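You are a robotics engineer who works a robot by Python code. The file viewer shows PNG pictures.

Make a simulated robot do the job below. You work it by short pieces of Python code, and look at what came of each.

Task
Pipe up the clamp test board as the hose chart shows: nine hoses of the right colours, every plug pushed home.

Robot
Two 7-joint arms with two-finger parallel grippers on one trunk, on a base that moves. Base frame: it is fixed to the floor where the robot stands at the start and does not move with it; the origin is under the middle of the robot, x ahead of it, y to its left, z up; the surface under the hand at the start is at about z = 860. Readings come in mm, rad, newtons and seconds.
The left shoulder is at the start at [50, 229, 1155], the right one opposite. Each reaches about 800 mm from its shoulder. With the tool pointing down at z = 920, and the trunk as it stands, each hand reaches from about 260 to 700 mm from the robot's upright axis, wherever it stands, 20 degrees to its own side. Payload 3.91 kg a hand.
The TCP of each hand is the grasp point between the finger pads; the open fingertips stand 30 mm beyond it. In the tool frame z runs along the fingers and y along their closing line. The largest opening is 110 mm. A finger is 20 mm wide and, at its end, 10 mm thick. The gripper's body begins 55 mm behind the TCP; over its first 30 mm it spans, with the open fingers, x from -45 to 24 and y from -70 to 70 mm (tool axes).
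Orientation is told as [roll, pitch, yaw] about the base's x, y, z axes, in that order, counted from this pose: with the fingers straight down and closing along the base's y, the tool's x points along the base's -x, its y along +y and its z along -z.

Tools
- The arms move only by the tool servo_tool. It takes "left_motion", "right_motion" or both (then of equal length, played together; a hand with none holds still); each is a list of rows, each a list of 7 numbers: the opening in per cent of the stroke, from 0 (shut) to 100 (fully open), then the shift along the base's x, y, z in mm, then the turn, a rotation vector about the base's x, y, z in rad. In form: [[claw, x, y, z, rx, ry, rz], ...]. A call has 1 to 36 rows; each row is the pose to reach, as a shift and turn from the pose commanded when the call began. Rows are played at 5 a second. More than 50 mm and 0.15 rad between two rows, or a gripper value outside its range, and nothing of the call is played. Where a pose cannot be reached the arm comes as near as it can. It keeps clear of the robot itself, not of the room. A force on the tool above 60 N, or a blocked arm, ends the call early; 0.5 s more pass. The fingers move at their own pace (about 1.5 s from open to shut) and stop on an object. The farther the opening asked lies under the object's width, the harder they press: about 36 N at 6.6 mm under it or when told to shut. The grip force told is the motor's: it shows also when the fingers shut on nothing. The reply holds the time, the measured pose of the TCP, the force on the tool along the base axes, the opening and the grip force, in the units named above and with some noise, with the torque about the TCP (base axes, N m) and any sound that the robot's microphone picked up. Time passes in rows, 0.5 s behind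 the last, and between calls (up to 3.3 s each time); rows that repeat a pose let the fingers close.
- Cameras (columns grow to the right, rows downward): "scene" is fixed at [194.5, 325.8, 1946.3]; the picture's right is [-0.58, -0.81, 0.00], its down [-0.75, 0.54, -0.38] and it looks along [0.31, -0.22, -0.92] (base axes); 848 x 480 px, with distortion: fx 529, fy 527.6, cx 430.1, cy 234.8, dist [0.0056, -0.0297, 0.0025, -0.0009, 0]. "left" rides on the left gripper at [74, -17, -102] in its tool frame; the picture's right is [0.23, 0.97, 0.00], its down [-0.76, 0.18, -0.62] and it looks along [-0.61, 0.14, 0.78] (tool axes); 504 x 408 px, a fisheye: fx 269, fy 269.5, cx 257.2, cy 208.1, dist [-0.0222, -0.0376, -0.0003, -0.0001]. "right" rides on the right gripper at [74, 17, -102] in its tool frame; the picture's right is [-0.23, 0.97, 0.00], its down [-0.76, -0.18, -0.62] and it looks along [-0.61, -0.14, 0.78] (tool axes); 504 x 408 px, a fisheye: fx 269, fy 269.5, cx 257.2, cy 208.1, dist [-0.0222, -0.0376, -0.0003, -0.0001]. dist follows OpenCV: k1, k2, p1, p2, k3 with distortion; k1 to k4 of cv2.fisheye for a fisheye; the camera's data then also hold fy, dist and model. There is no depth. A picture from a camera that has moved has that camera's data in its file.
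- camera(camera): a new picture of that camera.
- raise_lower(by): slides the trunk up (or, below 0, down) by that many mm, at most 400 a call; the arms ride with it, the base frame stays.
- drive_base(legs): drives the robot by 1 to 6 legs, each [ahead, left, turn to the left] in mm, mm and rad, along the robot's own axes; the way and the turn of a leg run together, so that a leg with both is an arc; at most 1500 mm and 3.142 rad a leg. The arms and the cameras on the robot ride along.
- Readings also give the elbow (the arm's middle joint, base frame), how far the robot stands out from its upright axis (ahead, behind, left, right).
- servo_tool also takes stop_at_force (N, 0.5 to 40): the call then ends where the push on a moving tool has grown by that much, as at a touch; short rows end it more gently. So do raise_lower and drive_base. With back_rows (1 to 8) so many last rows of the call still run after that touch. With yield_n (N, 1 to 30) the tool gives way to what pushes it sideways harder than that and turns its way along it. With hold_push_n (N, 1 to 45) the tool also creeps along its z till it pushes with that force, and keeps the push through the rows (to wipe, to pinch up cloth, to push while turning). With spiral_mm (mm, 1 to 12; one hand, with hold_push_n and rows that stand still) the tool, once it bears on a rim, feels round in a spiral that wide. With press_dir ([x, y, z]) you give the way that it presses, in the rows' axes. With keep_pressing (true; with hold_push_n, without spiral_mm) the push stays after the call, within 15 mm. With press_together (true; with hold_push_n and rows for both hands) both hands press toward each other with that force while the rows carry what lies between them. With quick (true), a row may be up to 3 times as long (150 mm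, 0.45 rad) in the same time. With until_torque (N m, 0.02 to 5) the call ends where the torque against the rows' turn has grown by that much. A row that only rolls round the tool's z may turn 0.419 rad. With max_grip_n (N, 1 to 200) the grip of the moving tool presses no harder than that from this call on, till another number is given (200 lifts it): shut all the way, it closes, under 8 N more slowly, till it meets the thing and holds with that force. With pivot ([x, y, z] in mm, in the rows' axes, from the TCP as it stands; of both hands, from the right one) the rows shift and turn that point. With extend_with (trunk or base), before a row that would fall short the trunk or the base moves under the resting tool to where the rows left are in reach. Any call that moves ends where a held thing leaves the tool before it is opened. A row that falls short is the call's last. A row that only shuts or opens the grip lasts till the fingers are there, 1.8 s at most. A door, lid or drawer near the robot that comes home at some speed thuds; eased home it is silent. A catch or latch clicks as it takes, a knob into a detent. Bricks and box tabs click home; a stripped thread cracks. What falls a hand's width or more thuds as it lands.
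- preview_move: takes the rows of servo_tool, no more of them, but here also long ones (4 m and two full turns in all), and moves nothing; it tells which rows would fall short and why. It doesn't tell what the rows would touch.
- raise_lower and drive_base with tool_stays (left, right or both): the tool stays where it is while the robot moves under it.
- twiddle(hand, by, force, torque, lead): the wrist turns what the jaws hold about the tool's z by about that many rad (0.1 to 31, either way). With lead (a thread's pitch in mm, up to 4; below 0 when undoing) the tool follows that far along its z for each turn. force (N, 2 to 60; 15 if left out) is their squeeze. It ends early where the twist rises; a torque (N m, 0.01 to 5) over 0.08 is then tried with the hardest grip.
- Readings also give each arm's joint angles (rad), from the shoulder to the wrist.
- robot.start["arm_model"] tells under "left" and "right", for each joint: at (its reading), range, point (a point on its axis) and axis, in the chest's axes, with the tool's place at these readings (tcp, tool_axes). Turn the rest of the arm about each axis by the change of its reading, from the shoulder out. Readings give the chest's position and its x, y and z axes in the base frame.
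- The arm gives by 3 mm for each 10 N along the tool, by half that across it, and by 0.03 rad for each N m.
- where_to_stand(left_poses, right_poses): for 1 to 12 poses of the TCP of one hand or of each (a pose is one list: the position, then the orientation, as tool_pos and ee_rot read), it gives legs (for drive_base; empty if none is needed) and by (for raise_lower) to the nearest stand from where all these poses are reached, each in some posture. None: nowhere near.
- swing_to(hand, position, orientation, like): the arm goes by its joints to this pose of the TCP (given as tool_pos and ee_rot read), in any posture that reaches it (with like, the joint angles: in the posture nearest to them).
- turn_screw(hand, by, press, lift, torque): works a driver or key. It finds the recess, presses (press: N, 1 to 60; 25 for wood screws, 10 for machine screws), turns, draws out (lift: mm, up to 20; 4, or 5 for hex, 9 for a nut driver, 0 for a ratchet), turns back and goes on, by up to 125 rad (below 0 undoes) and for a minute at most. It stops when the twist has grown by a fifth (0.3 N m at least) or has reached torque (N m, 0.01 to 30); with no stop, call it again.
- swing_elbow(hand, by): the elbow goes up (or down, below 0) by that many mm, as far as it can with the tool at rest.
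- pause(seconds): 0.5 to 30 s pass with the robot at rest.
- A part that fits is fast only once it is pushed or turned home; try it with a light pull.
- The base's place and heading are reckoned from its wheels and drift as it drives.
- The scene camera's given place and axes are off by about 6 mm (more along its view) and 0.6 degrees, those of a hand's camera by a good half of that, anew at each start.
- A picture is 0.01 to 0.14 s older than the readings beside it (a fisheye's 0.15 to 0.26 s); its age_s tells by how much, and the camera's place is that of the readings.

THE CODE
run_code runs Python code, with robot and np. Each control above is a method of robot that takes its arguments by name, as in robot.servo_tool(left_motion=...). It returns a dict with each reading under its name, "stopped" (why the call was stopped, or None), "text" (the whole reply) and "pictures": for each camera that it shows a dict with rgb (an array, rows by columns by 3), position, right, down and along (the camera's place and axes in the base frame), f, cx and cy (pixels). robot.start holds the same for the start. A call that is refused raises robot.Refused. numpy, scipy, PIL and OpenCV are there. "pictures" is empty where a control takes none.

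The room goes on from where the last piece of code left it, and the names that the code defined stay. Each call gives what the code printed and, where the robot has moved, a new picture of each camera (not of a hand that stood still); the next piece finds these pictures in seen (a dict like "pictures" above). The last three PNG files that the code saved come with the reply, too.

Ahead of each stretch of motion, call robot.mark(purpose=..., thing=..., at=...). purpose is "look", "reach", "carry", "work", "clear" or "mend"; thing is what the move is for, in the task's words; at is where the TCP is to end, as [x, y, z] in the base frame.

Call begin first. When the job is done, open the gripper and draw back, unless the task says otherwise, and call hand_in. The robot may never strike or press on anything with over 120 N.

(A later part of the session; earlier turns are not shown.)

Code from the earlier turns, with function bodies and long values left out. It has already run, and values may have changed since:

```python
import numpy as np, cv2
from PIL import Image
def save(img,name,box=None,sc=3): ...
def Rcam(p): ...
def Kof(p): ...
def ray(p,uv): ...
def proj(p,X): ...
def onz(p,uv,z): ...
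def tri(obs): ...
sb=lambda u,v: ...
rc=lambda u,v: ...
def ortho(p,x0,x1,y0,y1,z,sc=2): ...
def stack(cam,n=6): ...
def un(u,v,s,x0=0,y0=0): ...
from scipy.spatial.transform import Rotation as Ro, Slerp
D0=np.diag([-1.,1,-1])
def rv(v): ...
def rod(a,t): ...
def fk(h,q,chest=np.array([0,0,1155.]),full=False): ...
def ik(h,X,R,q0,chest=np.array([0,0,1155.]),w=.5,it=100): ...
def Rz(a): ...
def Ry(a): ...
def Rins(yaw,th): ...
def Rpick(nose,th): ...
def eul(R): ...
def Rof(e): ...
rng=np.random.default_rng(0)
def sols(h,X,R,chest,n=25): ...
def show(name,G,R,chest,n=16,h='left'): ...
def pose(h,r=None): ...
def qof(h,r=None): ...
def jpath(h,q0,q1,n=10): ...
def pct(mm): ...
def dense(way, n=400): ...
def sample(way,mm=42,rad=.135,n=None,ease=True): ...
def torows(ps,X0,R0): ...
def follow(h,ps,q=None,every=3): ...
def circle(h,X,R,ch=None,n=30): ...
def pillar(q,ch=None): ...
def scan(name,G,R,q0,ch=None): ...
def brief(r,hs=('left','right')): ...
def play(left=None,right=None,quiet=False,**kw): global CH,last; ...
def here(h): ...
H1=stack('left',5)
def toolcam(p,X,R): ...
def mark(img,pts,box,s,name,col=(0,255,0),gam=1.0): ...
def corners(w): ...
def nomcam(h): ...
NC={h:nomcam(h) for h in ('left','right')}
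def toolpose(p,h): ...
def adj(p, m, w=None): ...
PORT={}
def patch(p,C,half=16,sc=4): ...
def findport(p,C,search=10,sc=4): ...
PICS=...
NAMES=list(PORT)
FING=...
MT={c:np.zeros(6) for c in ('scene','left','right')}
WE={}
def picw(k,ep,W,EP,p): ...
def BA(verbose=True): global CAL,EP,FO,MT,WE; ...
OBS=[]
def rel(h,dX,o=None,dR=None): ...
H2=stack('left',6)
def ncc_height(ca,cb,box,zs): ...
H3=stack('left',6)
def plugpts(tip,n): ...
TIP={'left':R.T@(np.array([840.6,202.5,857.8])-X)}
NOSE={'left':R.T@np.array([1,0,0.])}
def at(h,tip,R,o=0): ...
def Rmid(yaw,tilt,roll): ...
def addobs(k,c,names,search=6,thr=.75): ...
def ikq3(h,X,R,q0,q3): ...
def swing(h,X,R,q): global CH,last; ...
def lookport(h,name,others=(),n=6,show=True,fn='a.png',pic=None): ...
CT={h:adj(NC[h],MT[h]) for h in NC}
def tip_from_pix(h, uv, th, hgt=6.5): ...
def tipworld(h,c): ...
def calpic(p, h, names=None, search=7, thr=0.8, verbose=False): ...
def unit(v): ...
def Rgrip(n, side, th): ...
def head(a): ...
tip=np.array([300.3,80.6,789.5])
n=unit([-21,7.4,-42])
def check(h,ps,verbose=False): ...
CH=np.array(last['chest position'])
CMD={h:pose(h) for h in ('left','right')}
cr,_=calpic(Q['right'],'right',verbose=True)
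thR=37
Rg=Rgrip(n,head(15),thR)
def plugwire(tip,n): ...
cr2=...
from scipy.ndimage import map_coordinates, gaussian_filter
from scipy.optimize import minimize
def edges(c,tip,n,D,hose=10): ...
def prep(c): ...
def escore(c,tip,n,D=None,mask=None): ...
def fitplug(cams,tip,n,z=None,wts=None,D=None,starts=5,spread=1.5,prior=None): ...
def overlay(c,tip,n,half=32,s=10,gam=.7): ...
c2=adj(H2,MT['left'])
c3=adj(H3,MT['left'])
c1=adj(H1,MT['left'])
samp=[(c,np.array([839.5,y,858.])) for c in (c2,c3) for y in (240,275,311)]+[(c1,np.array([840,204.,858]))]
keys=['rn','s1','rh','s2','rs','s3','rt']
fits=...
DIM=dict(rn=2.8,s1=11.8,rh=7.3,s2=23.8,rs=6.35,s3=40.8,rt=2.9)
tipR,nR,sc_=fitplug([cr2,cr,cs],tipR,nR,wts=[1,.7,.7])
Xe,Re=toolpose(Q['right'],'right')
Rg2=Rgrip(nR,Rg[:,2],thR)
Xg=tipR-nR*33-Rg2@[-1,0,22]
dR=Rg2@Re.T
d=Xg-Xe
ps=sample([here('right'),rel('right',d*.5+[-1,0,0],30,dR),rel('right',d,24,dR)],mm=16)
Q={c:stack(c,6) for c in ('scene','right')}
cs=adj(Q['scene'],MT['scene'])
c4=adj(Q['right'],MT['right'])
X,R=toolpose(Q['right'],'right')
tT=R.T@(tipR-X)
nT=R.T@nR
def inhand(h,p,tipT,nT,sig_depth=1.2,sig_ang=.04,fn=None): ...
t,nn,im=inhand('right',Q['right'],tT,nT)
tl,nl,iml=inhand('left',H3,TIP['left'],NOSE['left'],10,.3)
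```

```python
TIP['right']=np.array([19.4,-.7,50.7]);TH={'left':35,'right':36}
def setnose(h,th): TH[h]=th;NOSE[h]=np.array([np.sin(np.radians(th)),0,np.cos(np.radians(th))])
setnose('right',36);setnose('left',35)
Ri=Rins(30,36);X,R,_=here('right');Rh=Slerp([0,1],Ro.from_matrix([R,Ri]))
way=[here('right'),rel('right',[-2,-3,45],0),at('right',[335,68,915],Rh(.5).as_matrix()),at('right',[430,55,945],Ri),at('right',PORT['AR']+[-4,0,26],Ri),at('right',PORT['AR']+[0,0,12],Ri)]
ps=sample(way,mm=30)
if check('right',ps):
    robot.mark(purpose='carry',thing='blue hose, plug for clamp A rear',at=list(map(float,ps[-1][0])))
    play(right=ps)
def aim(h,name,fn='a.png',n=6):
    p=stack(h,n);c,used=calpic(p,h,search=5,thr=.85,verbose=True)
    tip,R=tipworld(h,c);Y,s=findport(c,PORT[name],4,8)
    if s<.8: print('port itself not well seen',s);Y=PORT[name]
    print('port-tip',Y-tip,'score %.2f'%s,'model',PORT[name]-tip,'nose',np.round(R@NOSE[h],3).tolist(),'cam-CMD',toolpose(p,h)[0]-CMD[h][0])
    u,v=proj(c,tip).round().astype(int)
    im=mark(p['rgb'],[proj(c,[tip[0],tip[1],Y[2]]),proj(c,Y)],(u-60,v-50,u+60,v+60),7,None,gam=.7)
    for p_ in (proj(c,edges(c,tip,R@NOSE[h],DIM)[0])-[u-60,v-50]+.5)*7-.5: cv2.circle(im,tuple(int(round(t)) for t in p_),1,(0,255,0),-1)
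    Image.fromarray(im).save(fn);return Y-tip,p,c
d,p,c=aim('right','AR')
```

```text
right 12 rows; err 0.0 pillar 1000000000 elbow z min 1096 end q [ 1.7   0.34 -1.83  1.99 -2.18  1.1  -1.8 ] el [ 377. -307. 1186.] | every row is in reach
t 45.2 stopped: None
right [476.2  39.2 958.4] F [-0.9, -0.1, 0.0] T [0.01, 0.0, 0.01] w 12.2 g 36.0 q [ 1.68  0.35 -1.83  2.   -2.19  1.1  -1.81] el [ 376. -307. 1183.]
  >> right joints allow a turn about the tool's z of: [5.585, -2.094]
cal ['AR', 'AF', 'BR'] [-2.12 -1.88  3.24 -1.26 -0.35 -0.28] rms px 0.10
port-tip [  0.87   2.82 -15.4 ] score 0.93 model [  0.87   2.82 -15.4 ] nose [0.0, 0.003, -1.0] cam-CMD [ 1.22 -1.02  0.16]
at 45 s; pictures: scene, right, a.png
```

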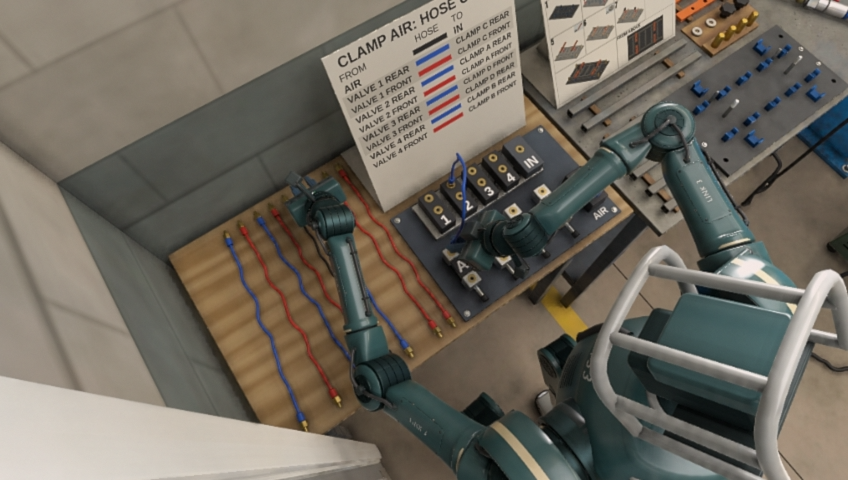

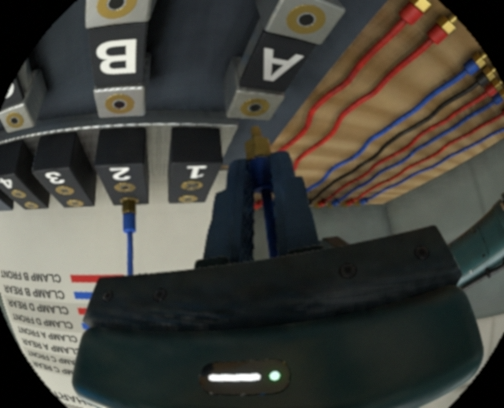

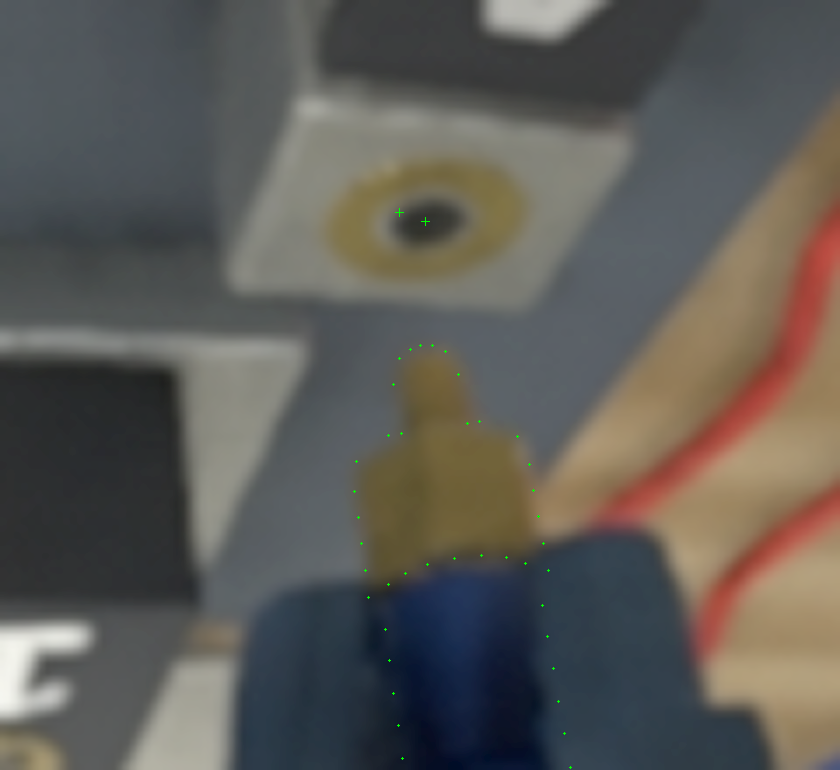

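```python
pR=p
def rawof(c,h):  # undo adj for a calibrated copy without world error
    return c
ims=[mark(pic['rgb'],proj(CT['right'],corners(w)),b,s,None,gam=.55) for pic,w,b,s in ((cr2,34.4,(190,135,340,200),9),(pR,12.2,(190,135,340,200),9))]
Image.fromarray(np.vstack(ims)).save('a.png')
PICS.append(('right',pR,2));k=len(PICS)-1
print(addobs(k,c,['AR','AF','BR','CR','1R','1F','2F','3R','3F'],6,.75))
MTold={h:v.copy() for h,v in MT.items()};CTold=dict(CT);BA();print(WE[k]*[1,1,1,1e3,1e3,1e3])
```

```text
[('AR', 0.93, [0.0, 0.0]), ('AF', 0.93, [0.0, 0.0]), ('BR', 0.94, [0.0, 0.0]), ('CR', 0.96, [0.25, 0.0]), ('1R', 0.84, [0.25, 0.0]), ('1F', 0.87, [0.0, 0.25]), ('2F', 0.91, [0.5, 0.0]), ('3R', 0.84, [0.75, 0.0]), ('3F', 0.91, [1.0, 0.0])]
rms 0.47 FO [-0.6   0.94 -0.72] EP [-0.14 -0.35  1.12 -1.43 -0.02  0.28]
scene [ 1.39 -2.53 -6.7   1.73  6.72 -6.1 ] sd [3.49 3.66 2.58 3.18 3.03 2.03]
left [-3.07  0.06  2.82 -7.18  1.12 -0.35] sd [0.33 0.56 0.75 2.44 1.94 1.52]
right [-2.79 -1.22 -2.09 -4.11 -2.2   3.59] sd [0.44 0.58 0.76 2.14 2.24 1.74]
{'1R': [616.6, 17.5, 909.7], '1F': [581.4, 17.5, 909.7], '2R': [616.3, -42.4, 909.7], '2F': [581.4, -42.4, 909.7], '3R': [616.4, -102.2, 909.7], '3F': [581.4, -102.1, 909.7], '4R': [616.3, -161.9, 909.7], '4F': [581.3, -162.0, 909.7], 'AR': [489.9, 47.5, 893.8], 'AF': [417.1, 47.7, 893.8], 'BR': [489.9, -37.1, 893.8], 'BF': [417.1, -37.0, 893.8], 'CR': [489.8, -121.9, 893.8], 'CF': [417.1, -121.8, 893.8], 'DR': [489.7, -206.7, 893.8], 'DF': [417.0, -206.7, 893.8], 'IN': [599.3, -226.9, 909.6], 'AIR': [469.9, -296.6, 899.2]} sd [0.67 0.57] [0.82 0.81 1.12 1.15]
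[-0.96 -0.83  1.8  -0.64 -1.04 -1.02]
at 45 s; pictures: a.png
```

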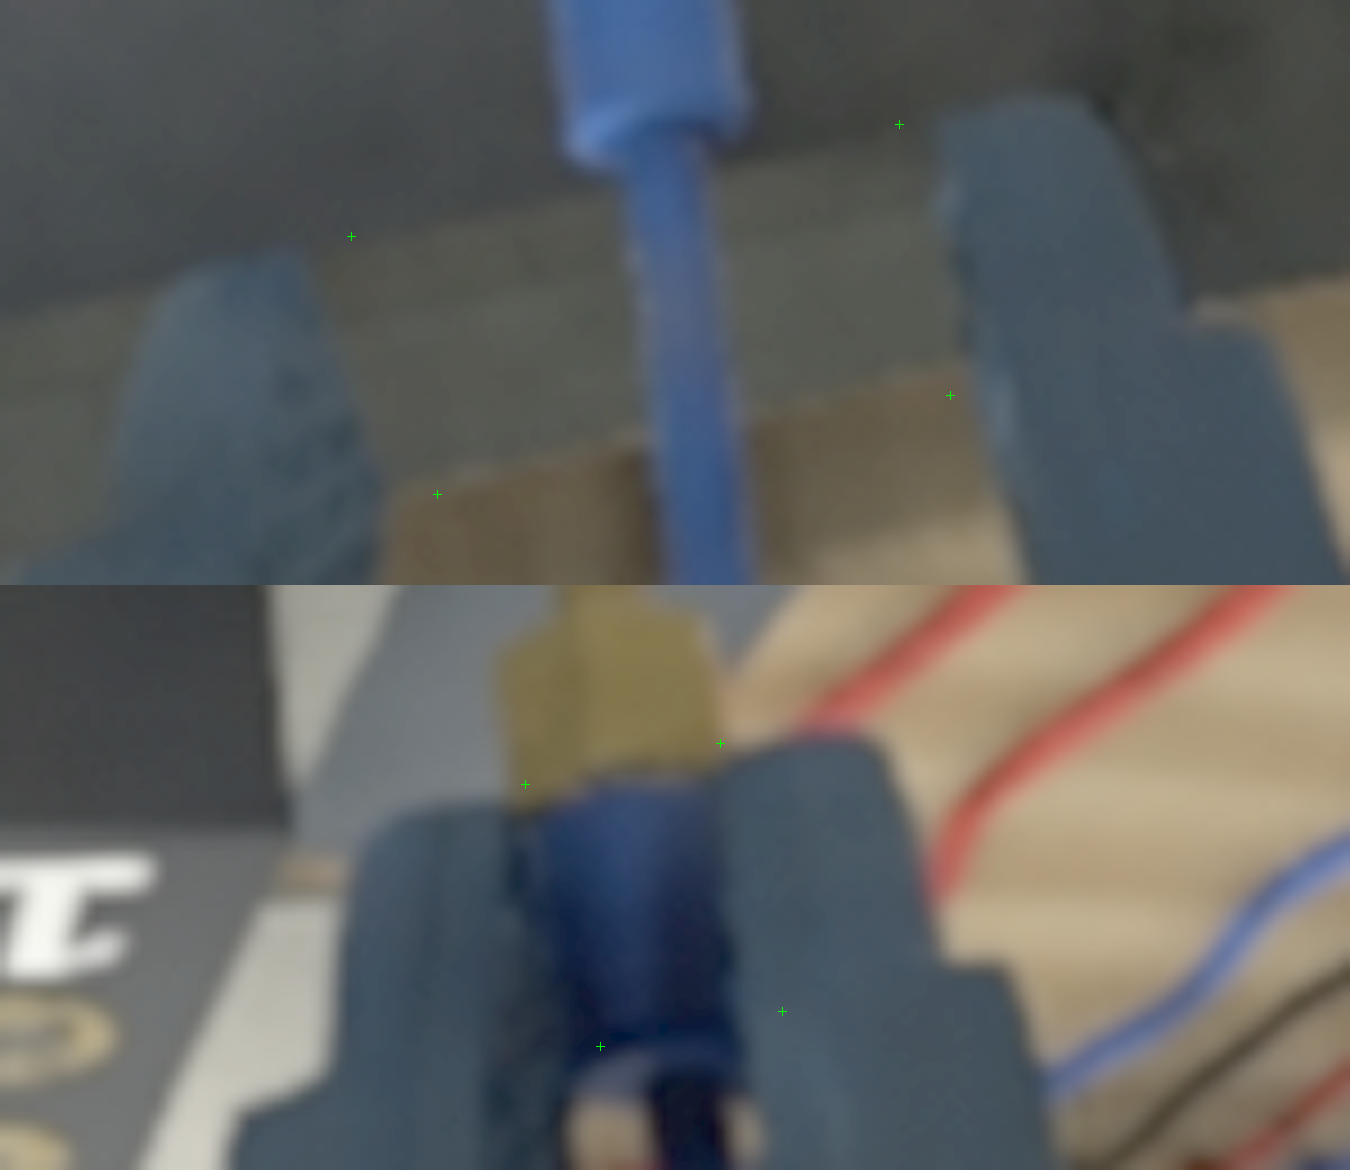

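```python
MT=MTold;CT=CTold
OBS=[o for o in OBS if o[0]!=k];PICS.pop()
ps_=[robot.camera(camera='right')['pictures']['right'] for i in range(4)]
for p_ in ps_:
    print(p_['age_s'],p_['position'],end=' ');calpic(p_,'right',search=5,thr=.8,verbose=True)
print(pR['position'],pR['age_s'])
d,p,c=aim('right','AR')
```

```text
0.229 [365.9  -5.9 997.8] cal ['AR', 'AF', 'BR'] [-1.83 -1.35  2.62 -0.69 -0.49 -0.49] rms px 0.08
0.229 [365.9  -5.9 997.8] cal ['AR', 'AF', 'BR'] [-1.83 -1.35  2.62 -0.69 -0.49 -0.49] rms px 0.08
0.229 [365.9  -5.9 997.8] cal ['AR', 'AF', 'BR'] [-1.83 -1.35  2.62 -0.69 -0.49 -0.49] rms px 0.08
0.229 [365.9  -5.9 997.8] cal ['AR', 'AF', 'BR'] [-1.83 -1.35  2.62 -0.69 -0.49 -0.49] rms px 0.08
[365.9  -5.9 997.8] 0.229
cal ['AR', 'AF', 'BR'] [-1.83 -1.35  2.62 -0.69 -0.49 -0.49] rms px 0.08
port-tip [  0.88   2.88 -15.38] score 0.92 model [  0.88   2.88 -15.38] nose [0.0, 0.004, -1.0] cam-CMD [ 1.22 -1.02  0.16]
at 45 s; pictures: a.png
```

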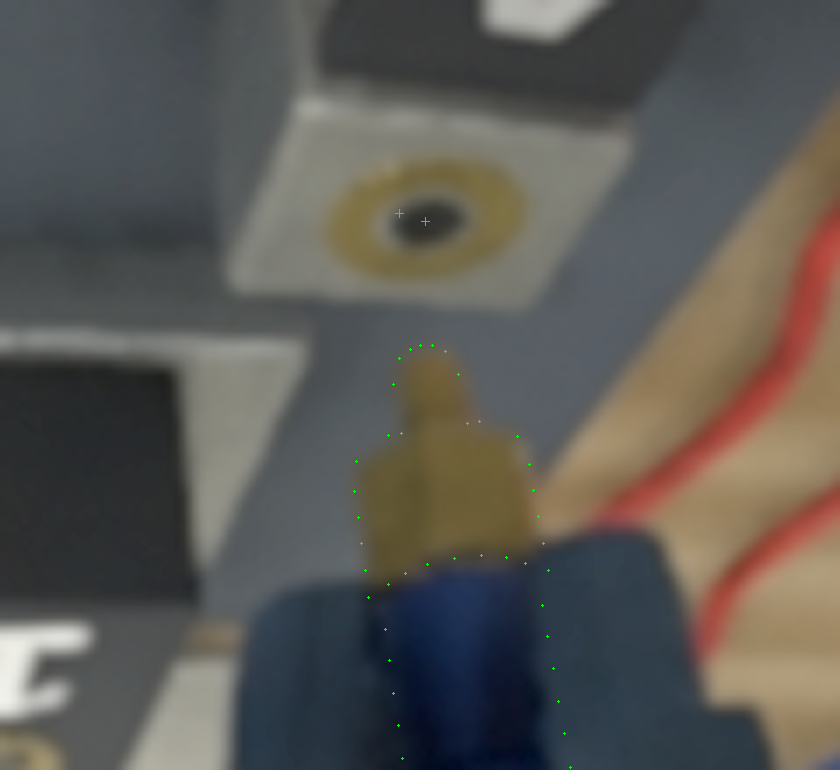

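```python
last=robot.pause(seconds=.5);brief(last,('right',))
d,p,c=aim('right','AR');print(p['position'])
```

```text
t 45.7 stopped: None
right [475.9  39.2 958.6] F [-0.2, -0.2, -0.1] T [-0.01, -0.01, 0.01] w 12.2 g 36.0 q [ 1.68  0.35 -1.83  2.   -2.19  1.1  -1.81] el [ 376. -307. 1183.]
cal ['1F', '2F', '3F', '4F', 'AR', 'AF', 'BR', 'CR'] [-2.13 -0.68 -0.32 -0.25 -0.03 -1.17] rms px 0.07
port-tip [  1.53   2.33 -12.61] score 0.93 model [  1.53   2.33 -12.61] nose [-0.001, 0.004, -1.0] cam-CMD [ 0.91 -1.07  0.38]
[365.6  -5.9 998.1]
at 46 s; pictures: scene, a.png
```

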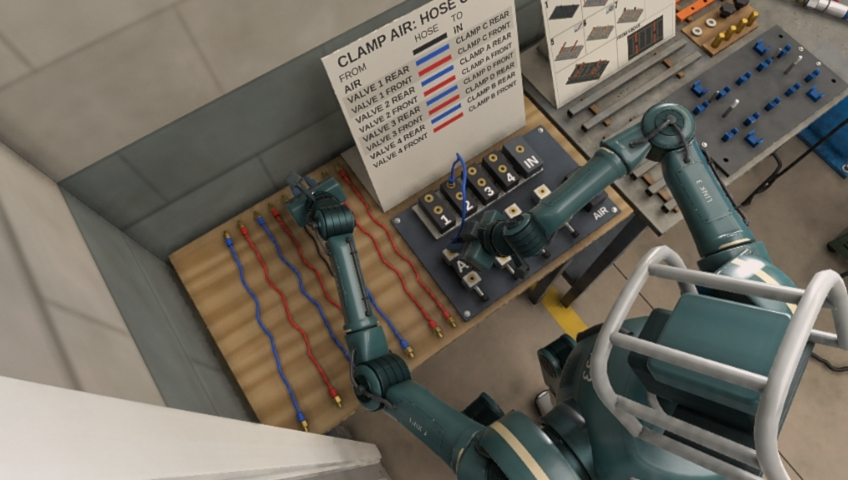

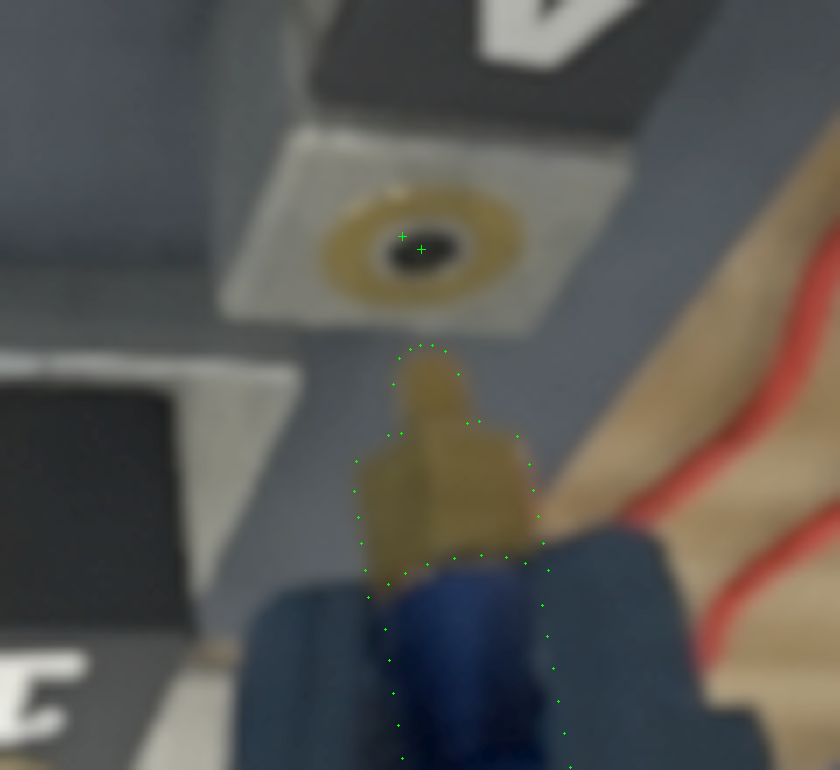

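```python
def snapped(r): return 'snap' in r['text'] or 'click' in r['text']
def insert(h,d,thing):
    gap=-d[2];X,R,o=here(h);A=X+[d[0],d[1],0]
    robot.mark(purpose='work',thing=thing,at=list(map(float,A-[0,0,gap+12.5])))
    zs=[gap*.3,gap*.6,gap-1.5,gap+2,gap+5,gap+7.5]
    r=play(**{h:[(A-[0,0,z],R,0) for z in zs]},stop_at_force=6)
    f=r[h+'_ft_force'];depth=X[2]-r[h+'_tool_pos'][2]-gap;print('depth %.1f'%depth)
    if depth<4.5: print('NOT IN');return False
    if r['stopped']: X1=CMD[h][0];A=np.array([X1[0],X1[1],A[2]]);R=CMD[h][1]
    r=play(**{h:[(A-[0,0,gap+z],R,0) for z in (12,16,20,23.5,23.5)]})
    print('depth %.1f'%(X[2]-r[h+'_tool_pos'][2]-gap),'snap',snapped(r))
    global SEAT;SEAT=(A-[0,0,gap+12.5],R)
    return snapped(r)
ok=insert('right',d+[.2,-.3,0],'blue hose, plug into clamp A rear')
save(stack('right',4)['rgb'],'a.png',(180,70,340,200),7)
```

```text
t 47.4 stopped: None
right [476.3  40.3 942.3] F [-2.6, -0.4, 4.7] T [0.03, 0.04, 0.0] w 12.2 g 36.3 q [ 1.66  0.34 -1.86  1.98 -2.24  1.08 -1.79] el [ 380. -306. 1175.]
  >> right joints allow a turn about the tool's z of: [5.585, -2.094]
depth 3.9
NOT IN
at 47 s; pictures: scene, right, a.png
```

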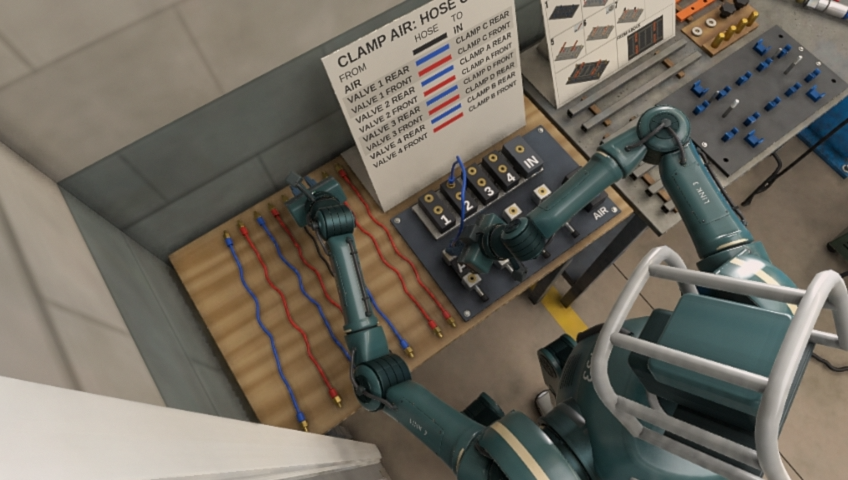

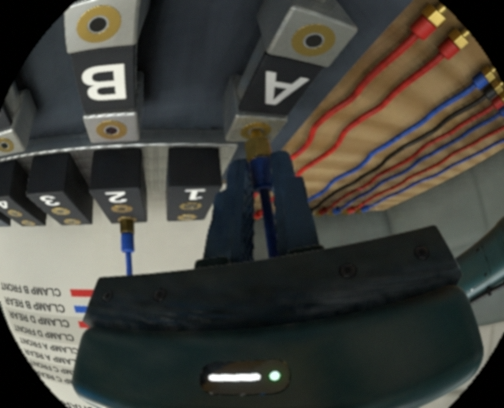

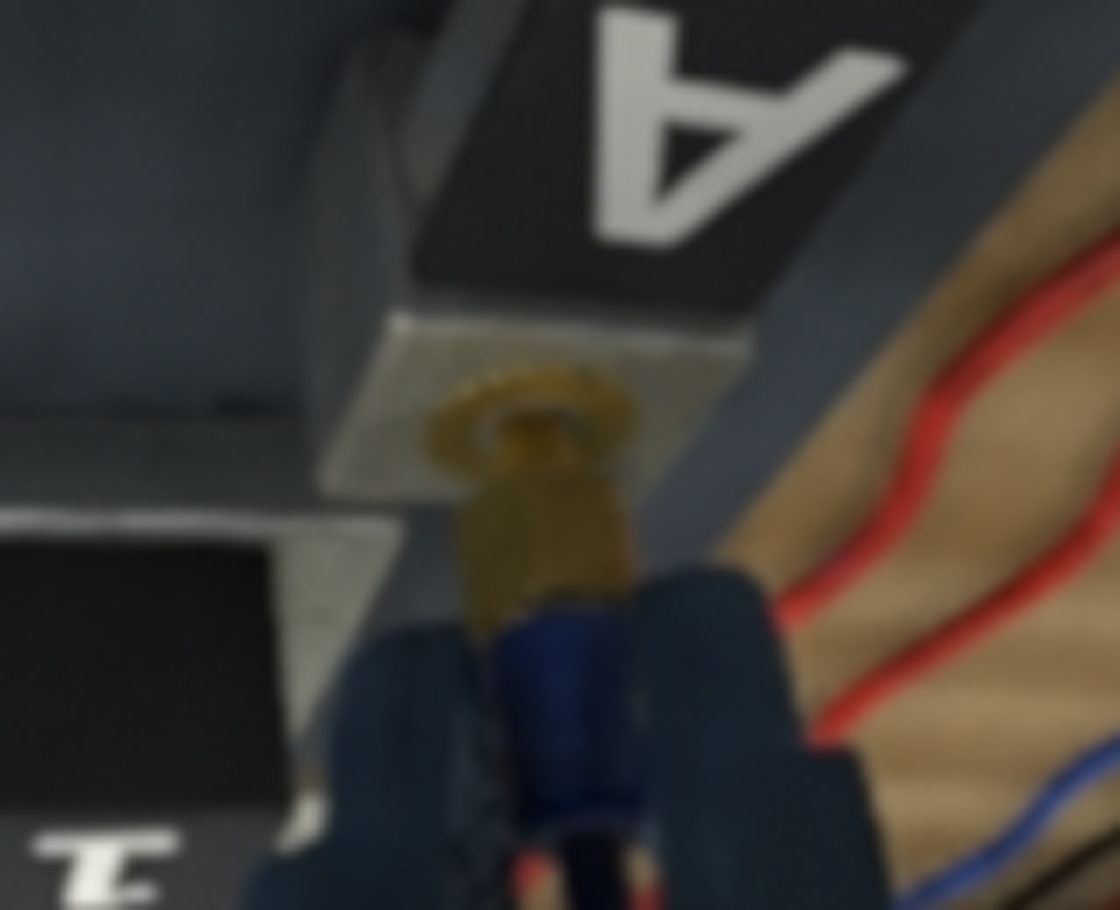

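```python
A=CMD['right'][0]+[-1.7,-.4,0];R=CMD['right'][1]
r=play(right=[(A+[0,0,z],R,0) for z in (.5,-1,-2)],stop_at_force=6)
dep=958.4-12.6-r['right_tool_pos'][2];print(dep)
if dep>6.5:
    r=play(right=[(A-[0,0,z],R,0) for z in (6,10,13,16,16)]);print(958.4-12.6-r['right_tool_pos'][2])
save(stack('right',4)['rgb'],'a.png',(180,70,340,200),7)
```

```text
t 48.2 stopped: None
right [476.2  41.5 941.2] F [-0.7, -0.9, 5.4] T [0.01, -0.06, 0.03] w 12.2 g 36.0 q [ 1.65  0.34 -1.86  1.98 -2.25  1.08 -1.78] el [ 380. -305. 1171.]
  >> right joints allow a turn about the tool's z of: [5.585, -2.094]
4.599999999999909
at 48 s; pictures: scene, a.png
```

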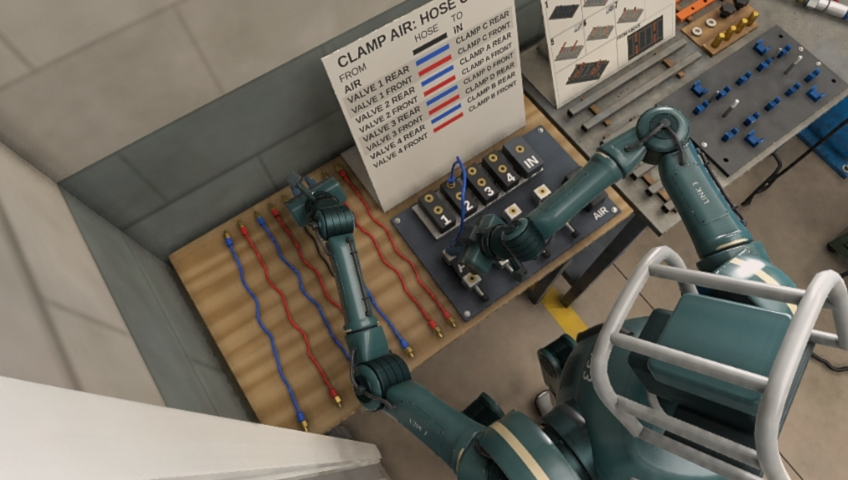

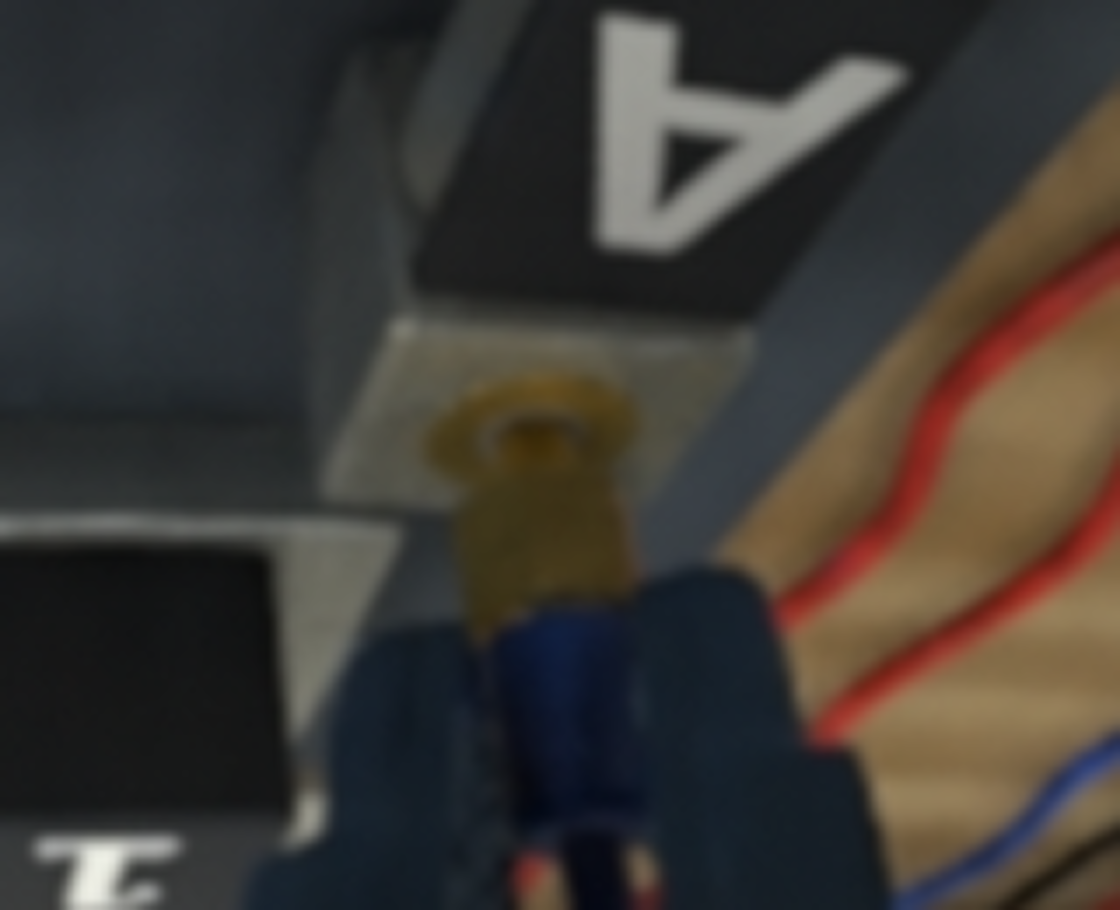

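```python
r=play(right=[(A-[0,0,z],R,0) for z in (6,10,13,16,16)]);print(958.4-12.6-r['right_tool_pos'][2],CMD['right'][0])
save(stack('right',4)['rgb'],'a.png',(180,70,340,200),7)
```

```text
t 49.2 stopped: None
right [475.6  41.1 933.2] F [-3.2, -4.7, 21.4] T [-0.12, -0.1, -0.08] w 12.2 g 35.7 q [ 1.64  0.34 -1.87  1.98 -2.28  1.08 -1.77] el [ 379. -302. 1171.]
  >> right joints allow a turn about the tool's z of: [5.585, -2.094]
  >> heard: snap
12.599999999999909 [476.99  42.04 922.67]
at 49 s; pictures: scene, right, a.png
```

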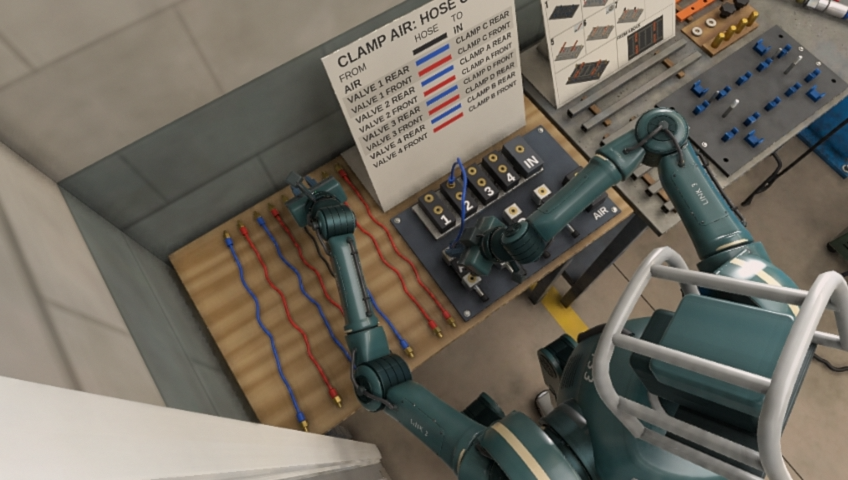

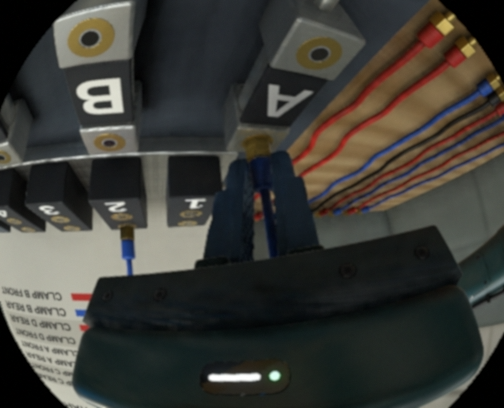

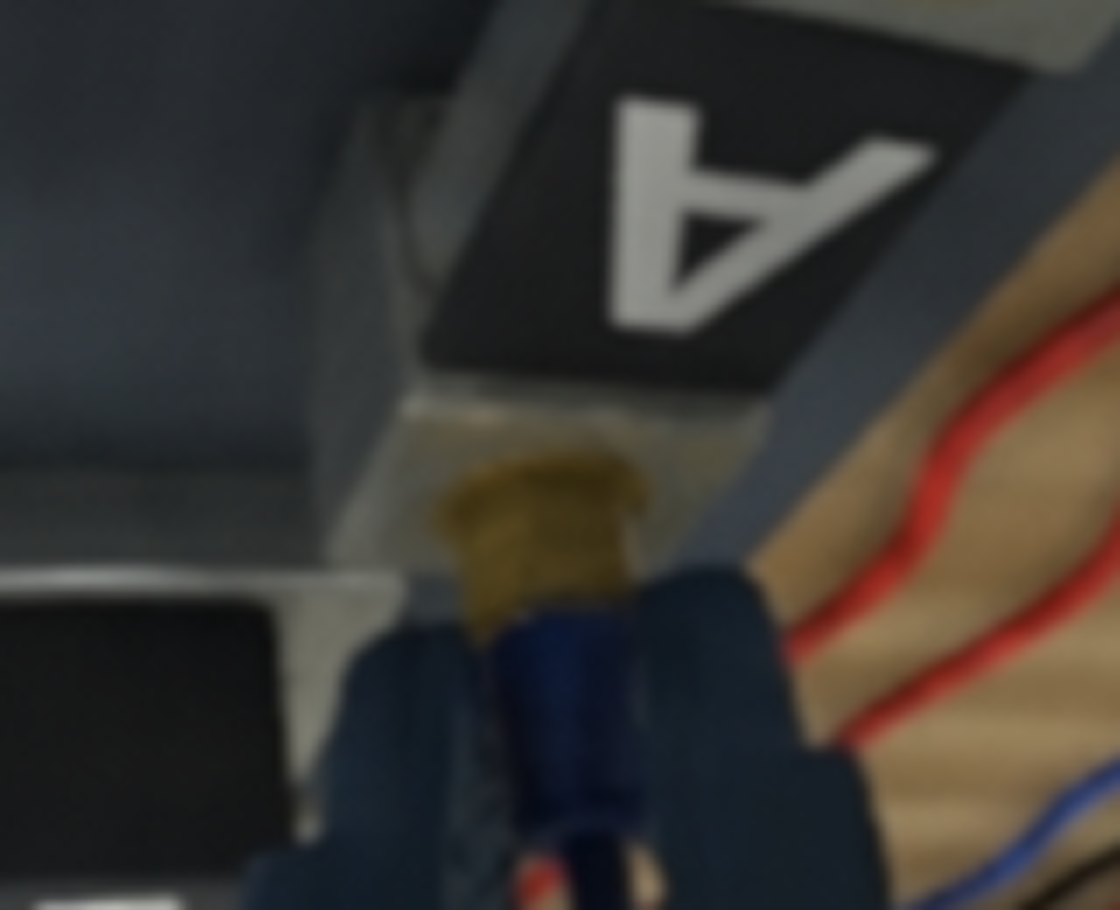

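```python
def tug_release(h,seat,R,thing,back=50,o=24,after=None):
    r=play(**{h:[(seat+[0,0,z],R,0) for z in (-3,3.5,3.5,3.5)]})
    fz=r[h+'_ft_force'][2];rise=r[h+'_tool_pos'][2]-seat[2];print('pull %.1f N, rise %.1f'%(fz,rise))
    if fz>-2: print('NO HOLD?');return False
    way=[(seat,R,o),(seat-R[:,2]*back,R,o)]+(after or [])
    robot.mark(purpose='clear',thing=thing,at=list(map(float,way[-1][0])))
    play(**{h:[(seat,R,o)]*2+sample(way,mm=32)});return True
seat=np.array([CMD['right'][0][0]-.6,CMD['right'][0][1]-.8,933.2]);R=CMD['right'][1]
tug_release('right',seat,R,'blue hose at clamp A rear',back=55,after=[(np.array([410,30,1010.]),Rins(15,15),24)])
last=robot.pause(seconds=.5)
Q={c:stack(c,5) for c in ('scene','right')};cs=adj(Q['scene'],MT['scene'])
save(Q['scene']['rgb'],'a.png',(380,130,560,340),5)
```

```text
t 50.1 stopped: None
right [476.2  41.3 935.3] F [1.7, 3.2, -4.9] T [0.08, 0.0, 0.02] w 12.2 g 36.3 q [ 1.64  0.34 -1.86  1.98 -2.26  1.07 -1.78] el [ 380. -307. 1173.]
  >> right joints allow a turn about the tool's z of: [5.585, -2.094]
pull -4.9 N, rise 2.1
t 52.2 stopped: None
right [ 410.    28.9 1010.1] F [0.2, 0.3, 1.1] T [-0.01, 0.0, 0.03] w 24.0 g 0.0 q [ 1.83  0.26 -1.68  1.97 -1.62  1.4  -1.68] el [ 376. -282. 1228.]
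  >> right joints allow a turn about the tool's z of: [4.712, -1.222]
at 53 s; pictures: scene, right, a.png
```

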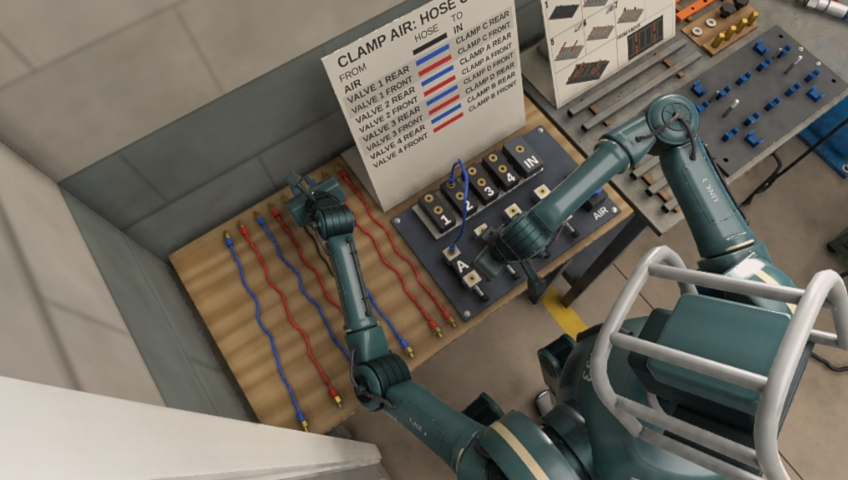

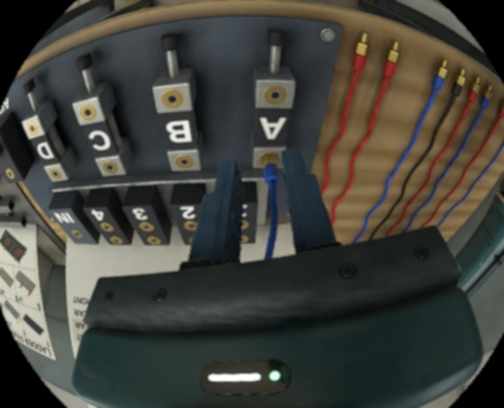

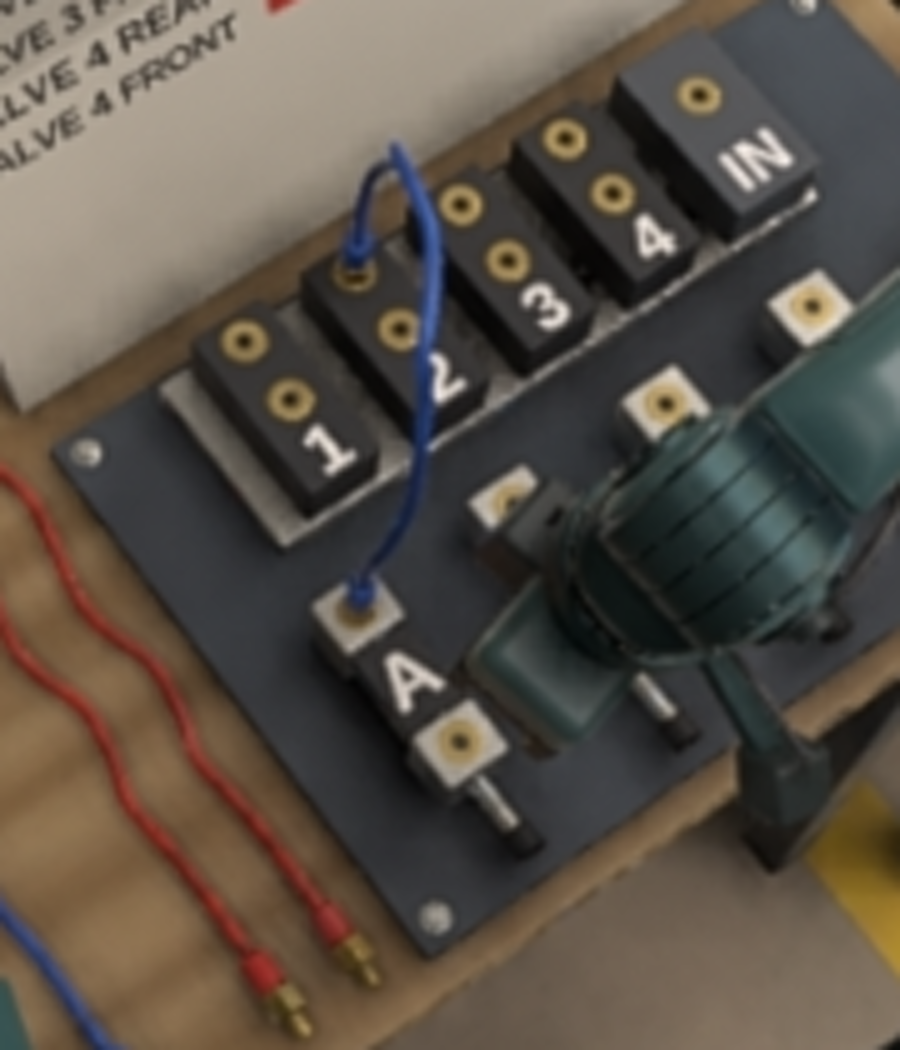

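```python
USED={'2R','AR'}
for pic,free in ((p,[n for n in NAMES if n!='2R']),(Q['right'],[n for n in NAMES if n not in USED])):
    PICS.append(('right',pic,2));k=len(PICS)-1;c_,_=calpic(pic,'right',free)
    print([g[0] for g in addobs(k,c_,free,4,.85)])
FING['right']+=[((10,-6.1,30),un(505,803-585,9,190,135)),((10,6.1,30),un(720,765-585,9,190,135))]
BA();print([np.round(WE[k][:3],1) for k in range(len(PICS))][2:])
CT={h:adj(NC[h],MT[h]) for h in NC}
ZP=858.
cr=CAL[-1]
NEAR={}
for i,y in ((1,134),(2,169),(4,240)):
    t,nn,s=fitplug([cr],np.array([356,y,ZP]),[-1,0,0.],z=ZP,starts=8,spread=3);NEAR[i]=(t,nn);print(i,t,nn,round(s))
Image.fromarray(np.hstack([overlay(cr,*NEAR[i],30,8) for i in NEAR])).save('a.png')
thR=50
def pickpose(tip,n,th,s=None):
    # fingers' low corner 0.7 mm over the table, pads on the sleeve
    R=Rpick(np.degrees(np.arctan2(n[1],n[0])),th);t=np.radians(th)
    s=s or 33.5-(6.5/np.tan(t)-6.5*np.tan(t))/2
    C=np.array(tip)-unit(n)*s;C[2]=ZP-6.6
    return C-R@[-10,0,30],R
Xg,Rg=pickpose(*NEAR[1],thR);print(Xg)
psr=sample([here('right'),(np.array([395,105,985.]),Ry(15)@D0,24),(Xg+[3,0,45],Rg,22)]);check('right',psr+[(Xg,Rg,22)]);follow('right',psr)
```

```text
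['1F', '2F', '3F', '4F', 'AR', 'AF', 'BR', 'CR']
['3R', '3F', '4F', 'AF', 'BR', 'BF', 'CR', 'CF', 'DR', 'DF', 'AIR']
rms 0.46 FO [-0.7   0.82 -0.73] EP [ 0.01 -0.38  0.92 -1.43 -0.09  0.07]
scene [ 1.32 -2.39 -5.48  2.14  6.92 -5.21] sd [3.4  3.58 2.45 3.12 2.98 1.94]
left [-2.91  0.08  3.12 -7.02  0.06 -0.69] sd [0.32 0.55 0.68 2.39 1.9  1.47]
right [-2.3  -1.69 -1.91 -5.29 -3.14  4.19] sd [0.37 0.56 0.72 2.06 2.04 1.62]
{'1R': [616.4, 17.4, 910.4], '1F': [581.3, 17.4, 910.4], '2R': [616.1, -42.4, 910.4], '2F': [581.3, -42.4, 910.4], '3R': [616.1, -102.2, 910.4], '3F': [581.2, -102.1, 910.4], '4R': [616.0, -161.8, 910.4], '4F': [581.1, -161.8, 910.4], 'AR': [489.9, 47.4, 894.6], 'AF': [417.3, 47.8, 894.6], 'BR': [489.9, -37.1, 894.6], 'BF': [417.1, -36.9, 894.6], 'CR': [489.7, -121.7, 894.6], 'CF': [417.1, -121.5, 894.6], 'DR': [489.5, -206.3, 894.6], 'DF': [417.0, -206.2, 894.6], 'IN': [599.0, -226.6, 910.3], 'AIR': [469.6, -296.0, 900.1]} sd [0.62 0.52] [0.72 0.71 1.06 0.96]
[array([-0.1, -0.1, -0.2]), array([-0.3,  0.4,  0.5]), array([ 0.3,  0.4, -0. ]), array([ 0.1,  0.1, -0.1]), array([ 0.2, -0.4,  0.1]), array([-0.2,  0.3,  0.1]), array([ 0.6,  0.1, -0.7]), array([-0.8, -0.7, -0.2]), array([ 0.1, -0.1,  0.5])]
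1 [359.52 131.55 858.  ] [-1. -0.  0.] 63
2 [359.85 167.56 858.  ] [-1.  0.  0.] 63
4 [359.82 239.14 858.  ] [-1.   -0.01  0.  ] 74
[405.78 131.55 880.81]
right 10 rows; err 0.0 pillar 1000000000 elbow z min 1085 end q [ 1.34 -0.29 -1.67  0.74 -1.1   1.74 -2.1 ] el [ 364. -113. 1085.] | every row is in reach
0 [ 406.   43. 1009.] [ 1.81  0.21 -1.67  1.9  -1.55  1.42 -1.68] err 0.0 el [ 379. -266. 1227.]
3 [396.  94. 993.] [ 1.7   0.02 -1.63  1.54 -1.29  1.53 -1.69] err 0.0 el [ 388. -205. 1194.]
6 [400. 124. 955.] [ 1.52 -0.15 -1.62  1.1  -1.1   1.68 -1.88] err 0.0 el [ 383. -155. 1138.]
8 [409. 132. 926.] [ 1.41 -0.26 -1.63  0.8  -1.05  1.79 -2.04] err 0.0 el [ 371. -120. 1108.]
at 53 s; pictures: scene, a.png
```

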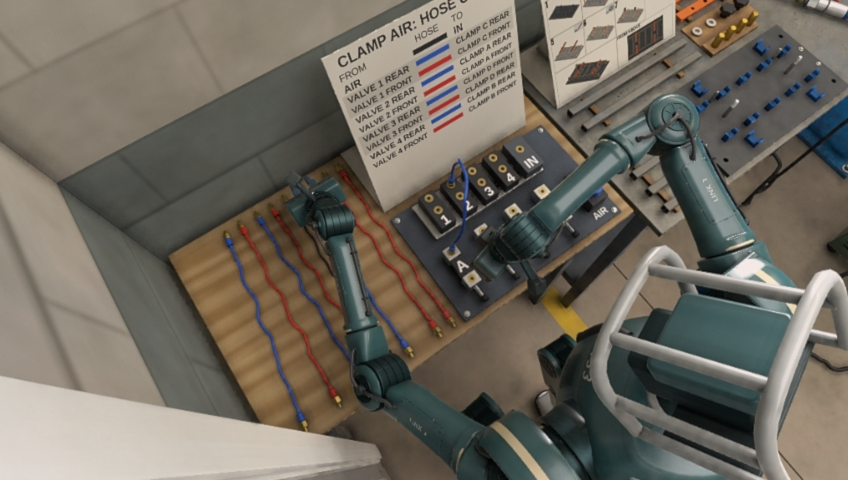

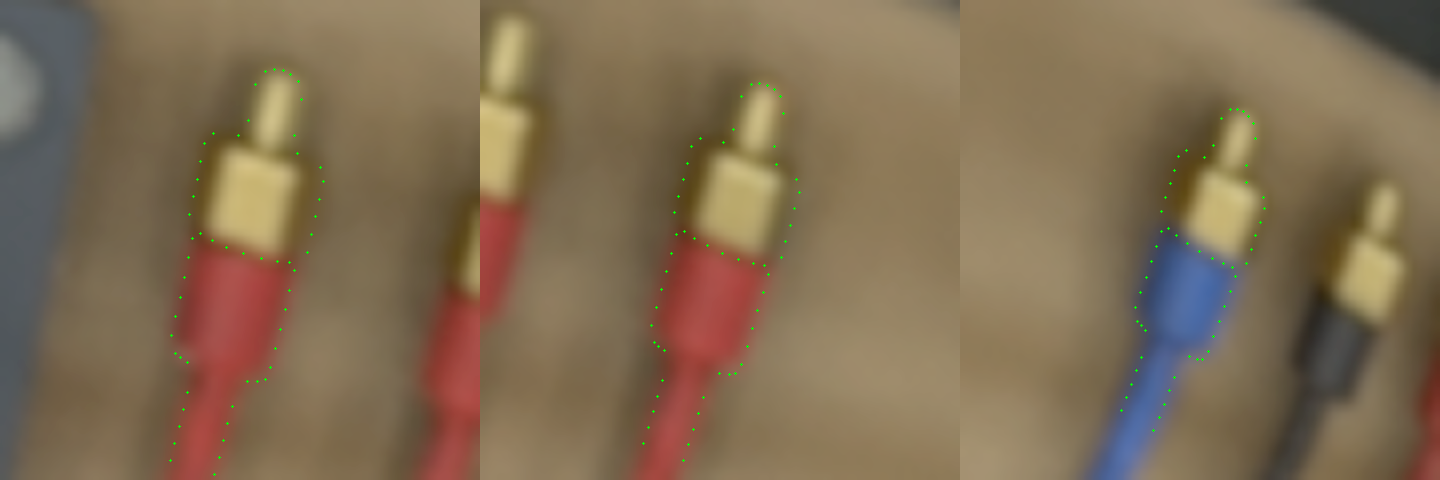

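```python
def sim(h,ps,q,every=3):
    for i,(X,R,o) in enumerate(ps):
        q,e=ik(h,X,R,q,CH);pts=fk(h,q,CH,True)[2]
        if i%every==0 or i==len(ps)-1 or e>1: print('  ',i,X.round(),q,'%.1f'%e,'el',pts[3].round(),'wr',pts[5].round(),round(pillar(q)) if h=='left' else '')
    return q
TIP['left']=np.array([14,-.2,53.])
Xf,Rf_=pickpose([735,135,ZP],[1,0,0],35)
way=[here('left'),(Xf+[0,10,50],Rf_,22),(Xf,Rf_,22)];q=sim('left',sample(way),qof('left'),9)
way=[(Xf,Rf_,0),(Xf+[-5,10,35],Rf_,0),at('left',[640,190,930],Rmid(0,52,-130)),at('left',[520,190,930],Rmid(0,45,-70)),at('left',[435,110,930],Rmid(0,38,-15)),at('left',PORT['AF']+[0,0,13],Rins(0,35))]
sim('left',sample(way),q,2)
```

```text
0 [756. 220. 950.] [ 0.91  0.31 -0.59  1.18  0.28 -0.98 -2.68] 0.0 el [327. 323. 986.] wr [ 600.  220. 1059.] 134
   5 [685. 135. 877.] [ 0.68  0.24 -0.68  1.41  0.   -1.04 -2.42] 0.0 el [284. 299. 929.] wr [529. 135. 986.] 158
   0 [682. 141. 900.] [ 0.7   0.26 -0.67  1.47  0.04 -1.1  -2.45] 0.0 el [287. 306. 933.] wr [ 527.  141. 1009.] 151
   2 [663. 158. 931.] [ 0.65  0.27 -0.56  1.61  0.06 -1.23 -2.32] 0.0 el [277. 310. 926.] wr [ 509.  157. 1042.] 147
   4 [636. 171. 945.] [ 0.57  0.25 -0.45  1.76  0.05 -1.33 -2.16] 0.0 el [259. 305. 911.] wr [ 483.  170. 1058.] 152
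   6 [606. 178. 953.] [ 0.49  0.2  -0.36  1.89  0.02 -1.42 -1.99] 0.0 el [239. 293. 894.] wr [ 455.  178. 1069.] 164
   8 [579. 179. 959.] [ 0.42  0.12 -0.29  2.   -0.03 -1.51 -1.82] 0.0 el [223. 270. 881.] wr [ 431.  178. 1078.] 187
   10 [551. 179. 963.] [ 0.36  0.03 -0.24  2.1  -0.1  -1.6  -1.65] 0.0 el [207. 243. 872.] wr [ 407.  176. 1087.] 214
   12 [523. 178. 967.] [ 0.3  -0.07 -0.19  2.19 -0.17 -1.68 -1.49] 0.0 el [191. 213. 866.] wr [ 383.  175. 1095.] 219
   14 [497. 177. 970.] [ 0.25 -0.17 -0.15  2.27 -0.24 -1.74 -1.34] 0.0 el [176. 182. 865.] wr [ 361.  176. 1102.] 219
   16 [474. 175. 973.] [ 0.21 -0.28 -0.14  2.34 -0.32 -1.79 -1.19] 0.0 el [163. 151. 869.] wr [ 342.  173. 1109.] 219
   18 [453. 162. 976.] [ 0.17 -0.39 -0.18  2.39 -0.46 -1.82 -1.01] 0.0 el [148. 116. 878.] wr [ 326.  159. 1117.] 219
   20 [433. 140. 979.] [ 0.14 -0.4  -0.29  2.42 -0.53 -1.89 -0.69] 0.0 el [140. 112. 878.] wr [ 311.  138. 1124.] 219
   22 [416. 112. 980.] [ 0.12 -0.4  -0.42  2.42 -0.59 -1.95 -0.35] 0.0 el [133. 109. 878.] wr [ 298.  111. 1129.] 219
   24 [401.  60. 964.] [ 0.08 -0.4  -0.61  2.33 -0.66 -1.95  0.08] 0.0 el [118. 107. 877.] wr [ 290.   60. 1118.] 219
   25 [398.  48. 959.] [ 0.07 -0.4  -0.64  2.3  -0.67 -1.95  0.16] 0.0 el [115. 106. 876.] wr [ 289.   48. 1115.] 219
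at 53 s; pictures: none, as the robot has not moved
```

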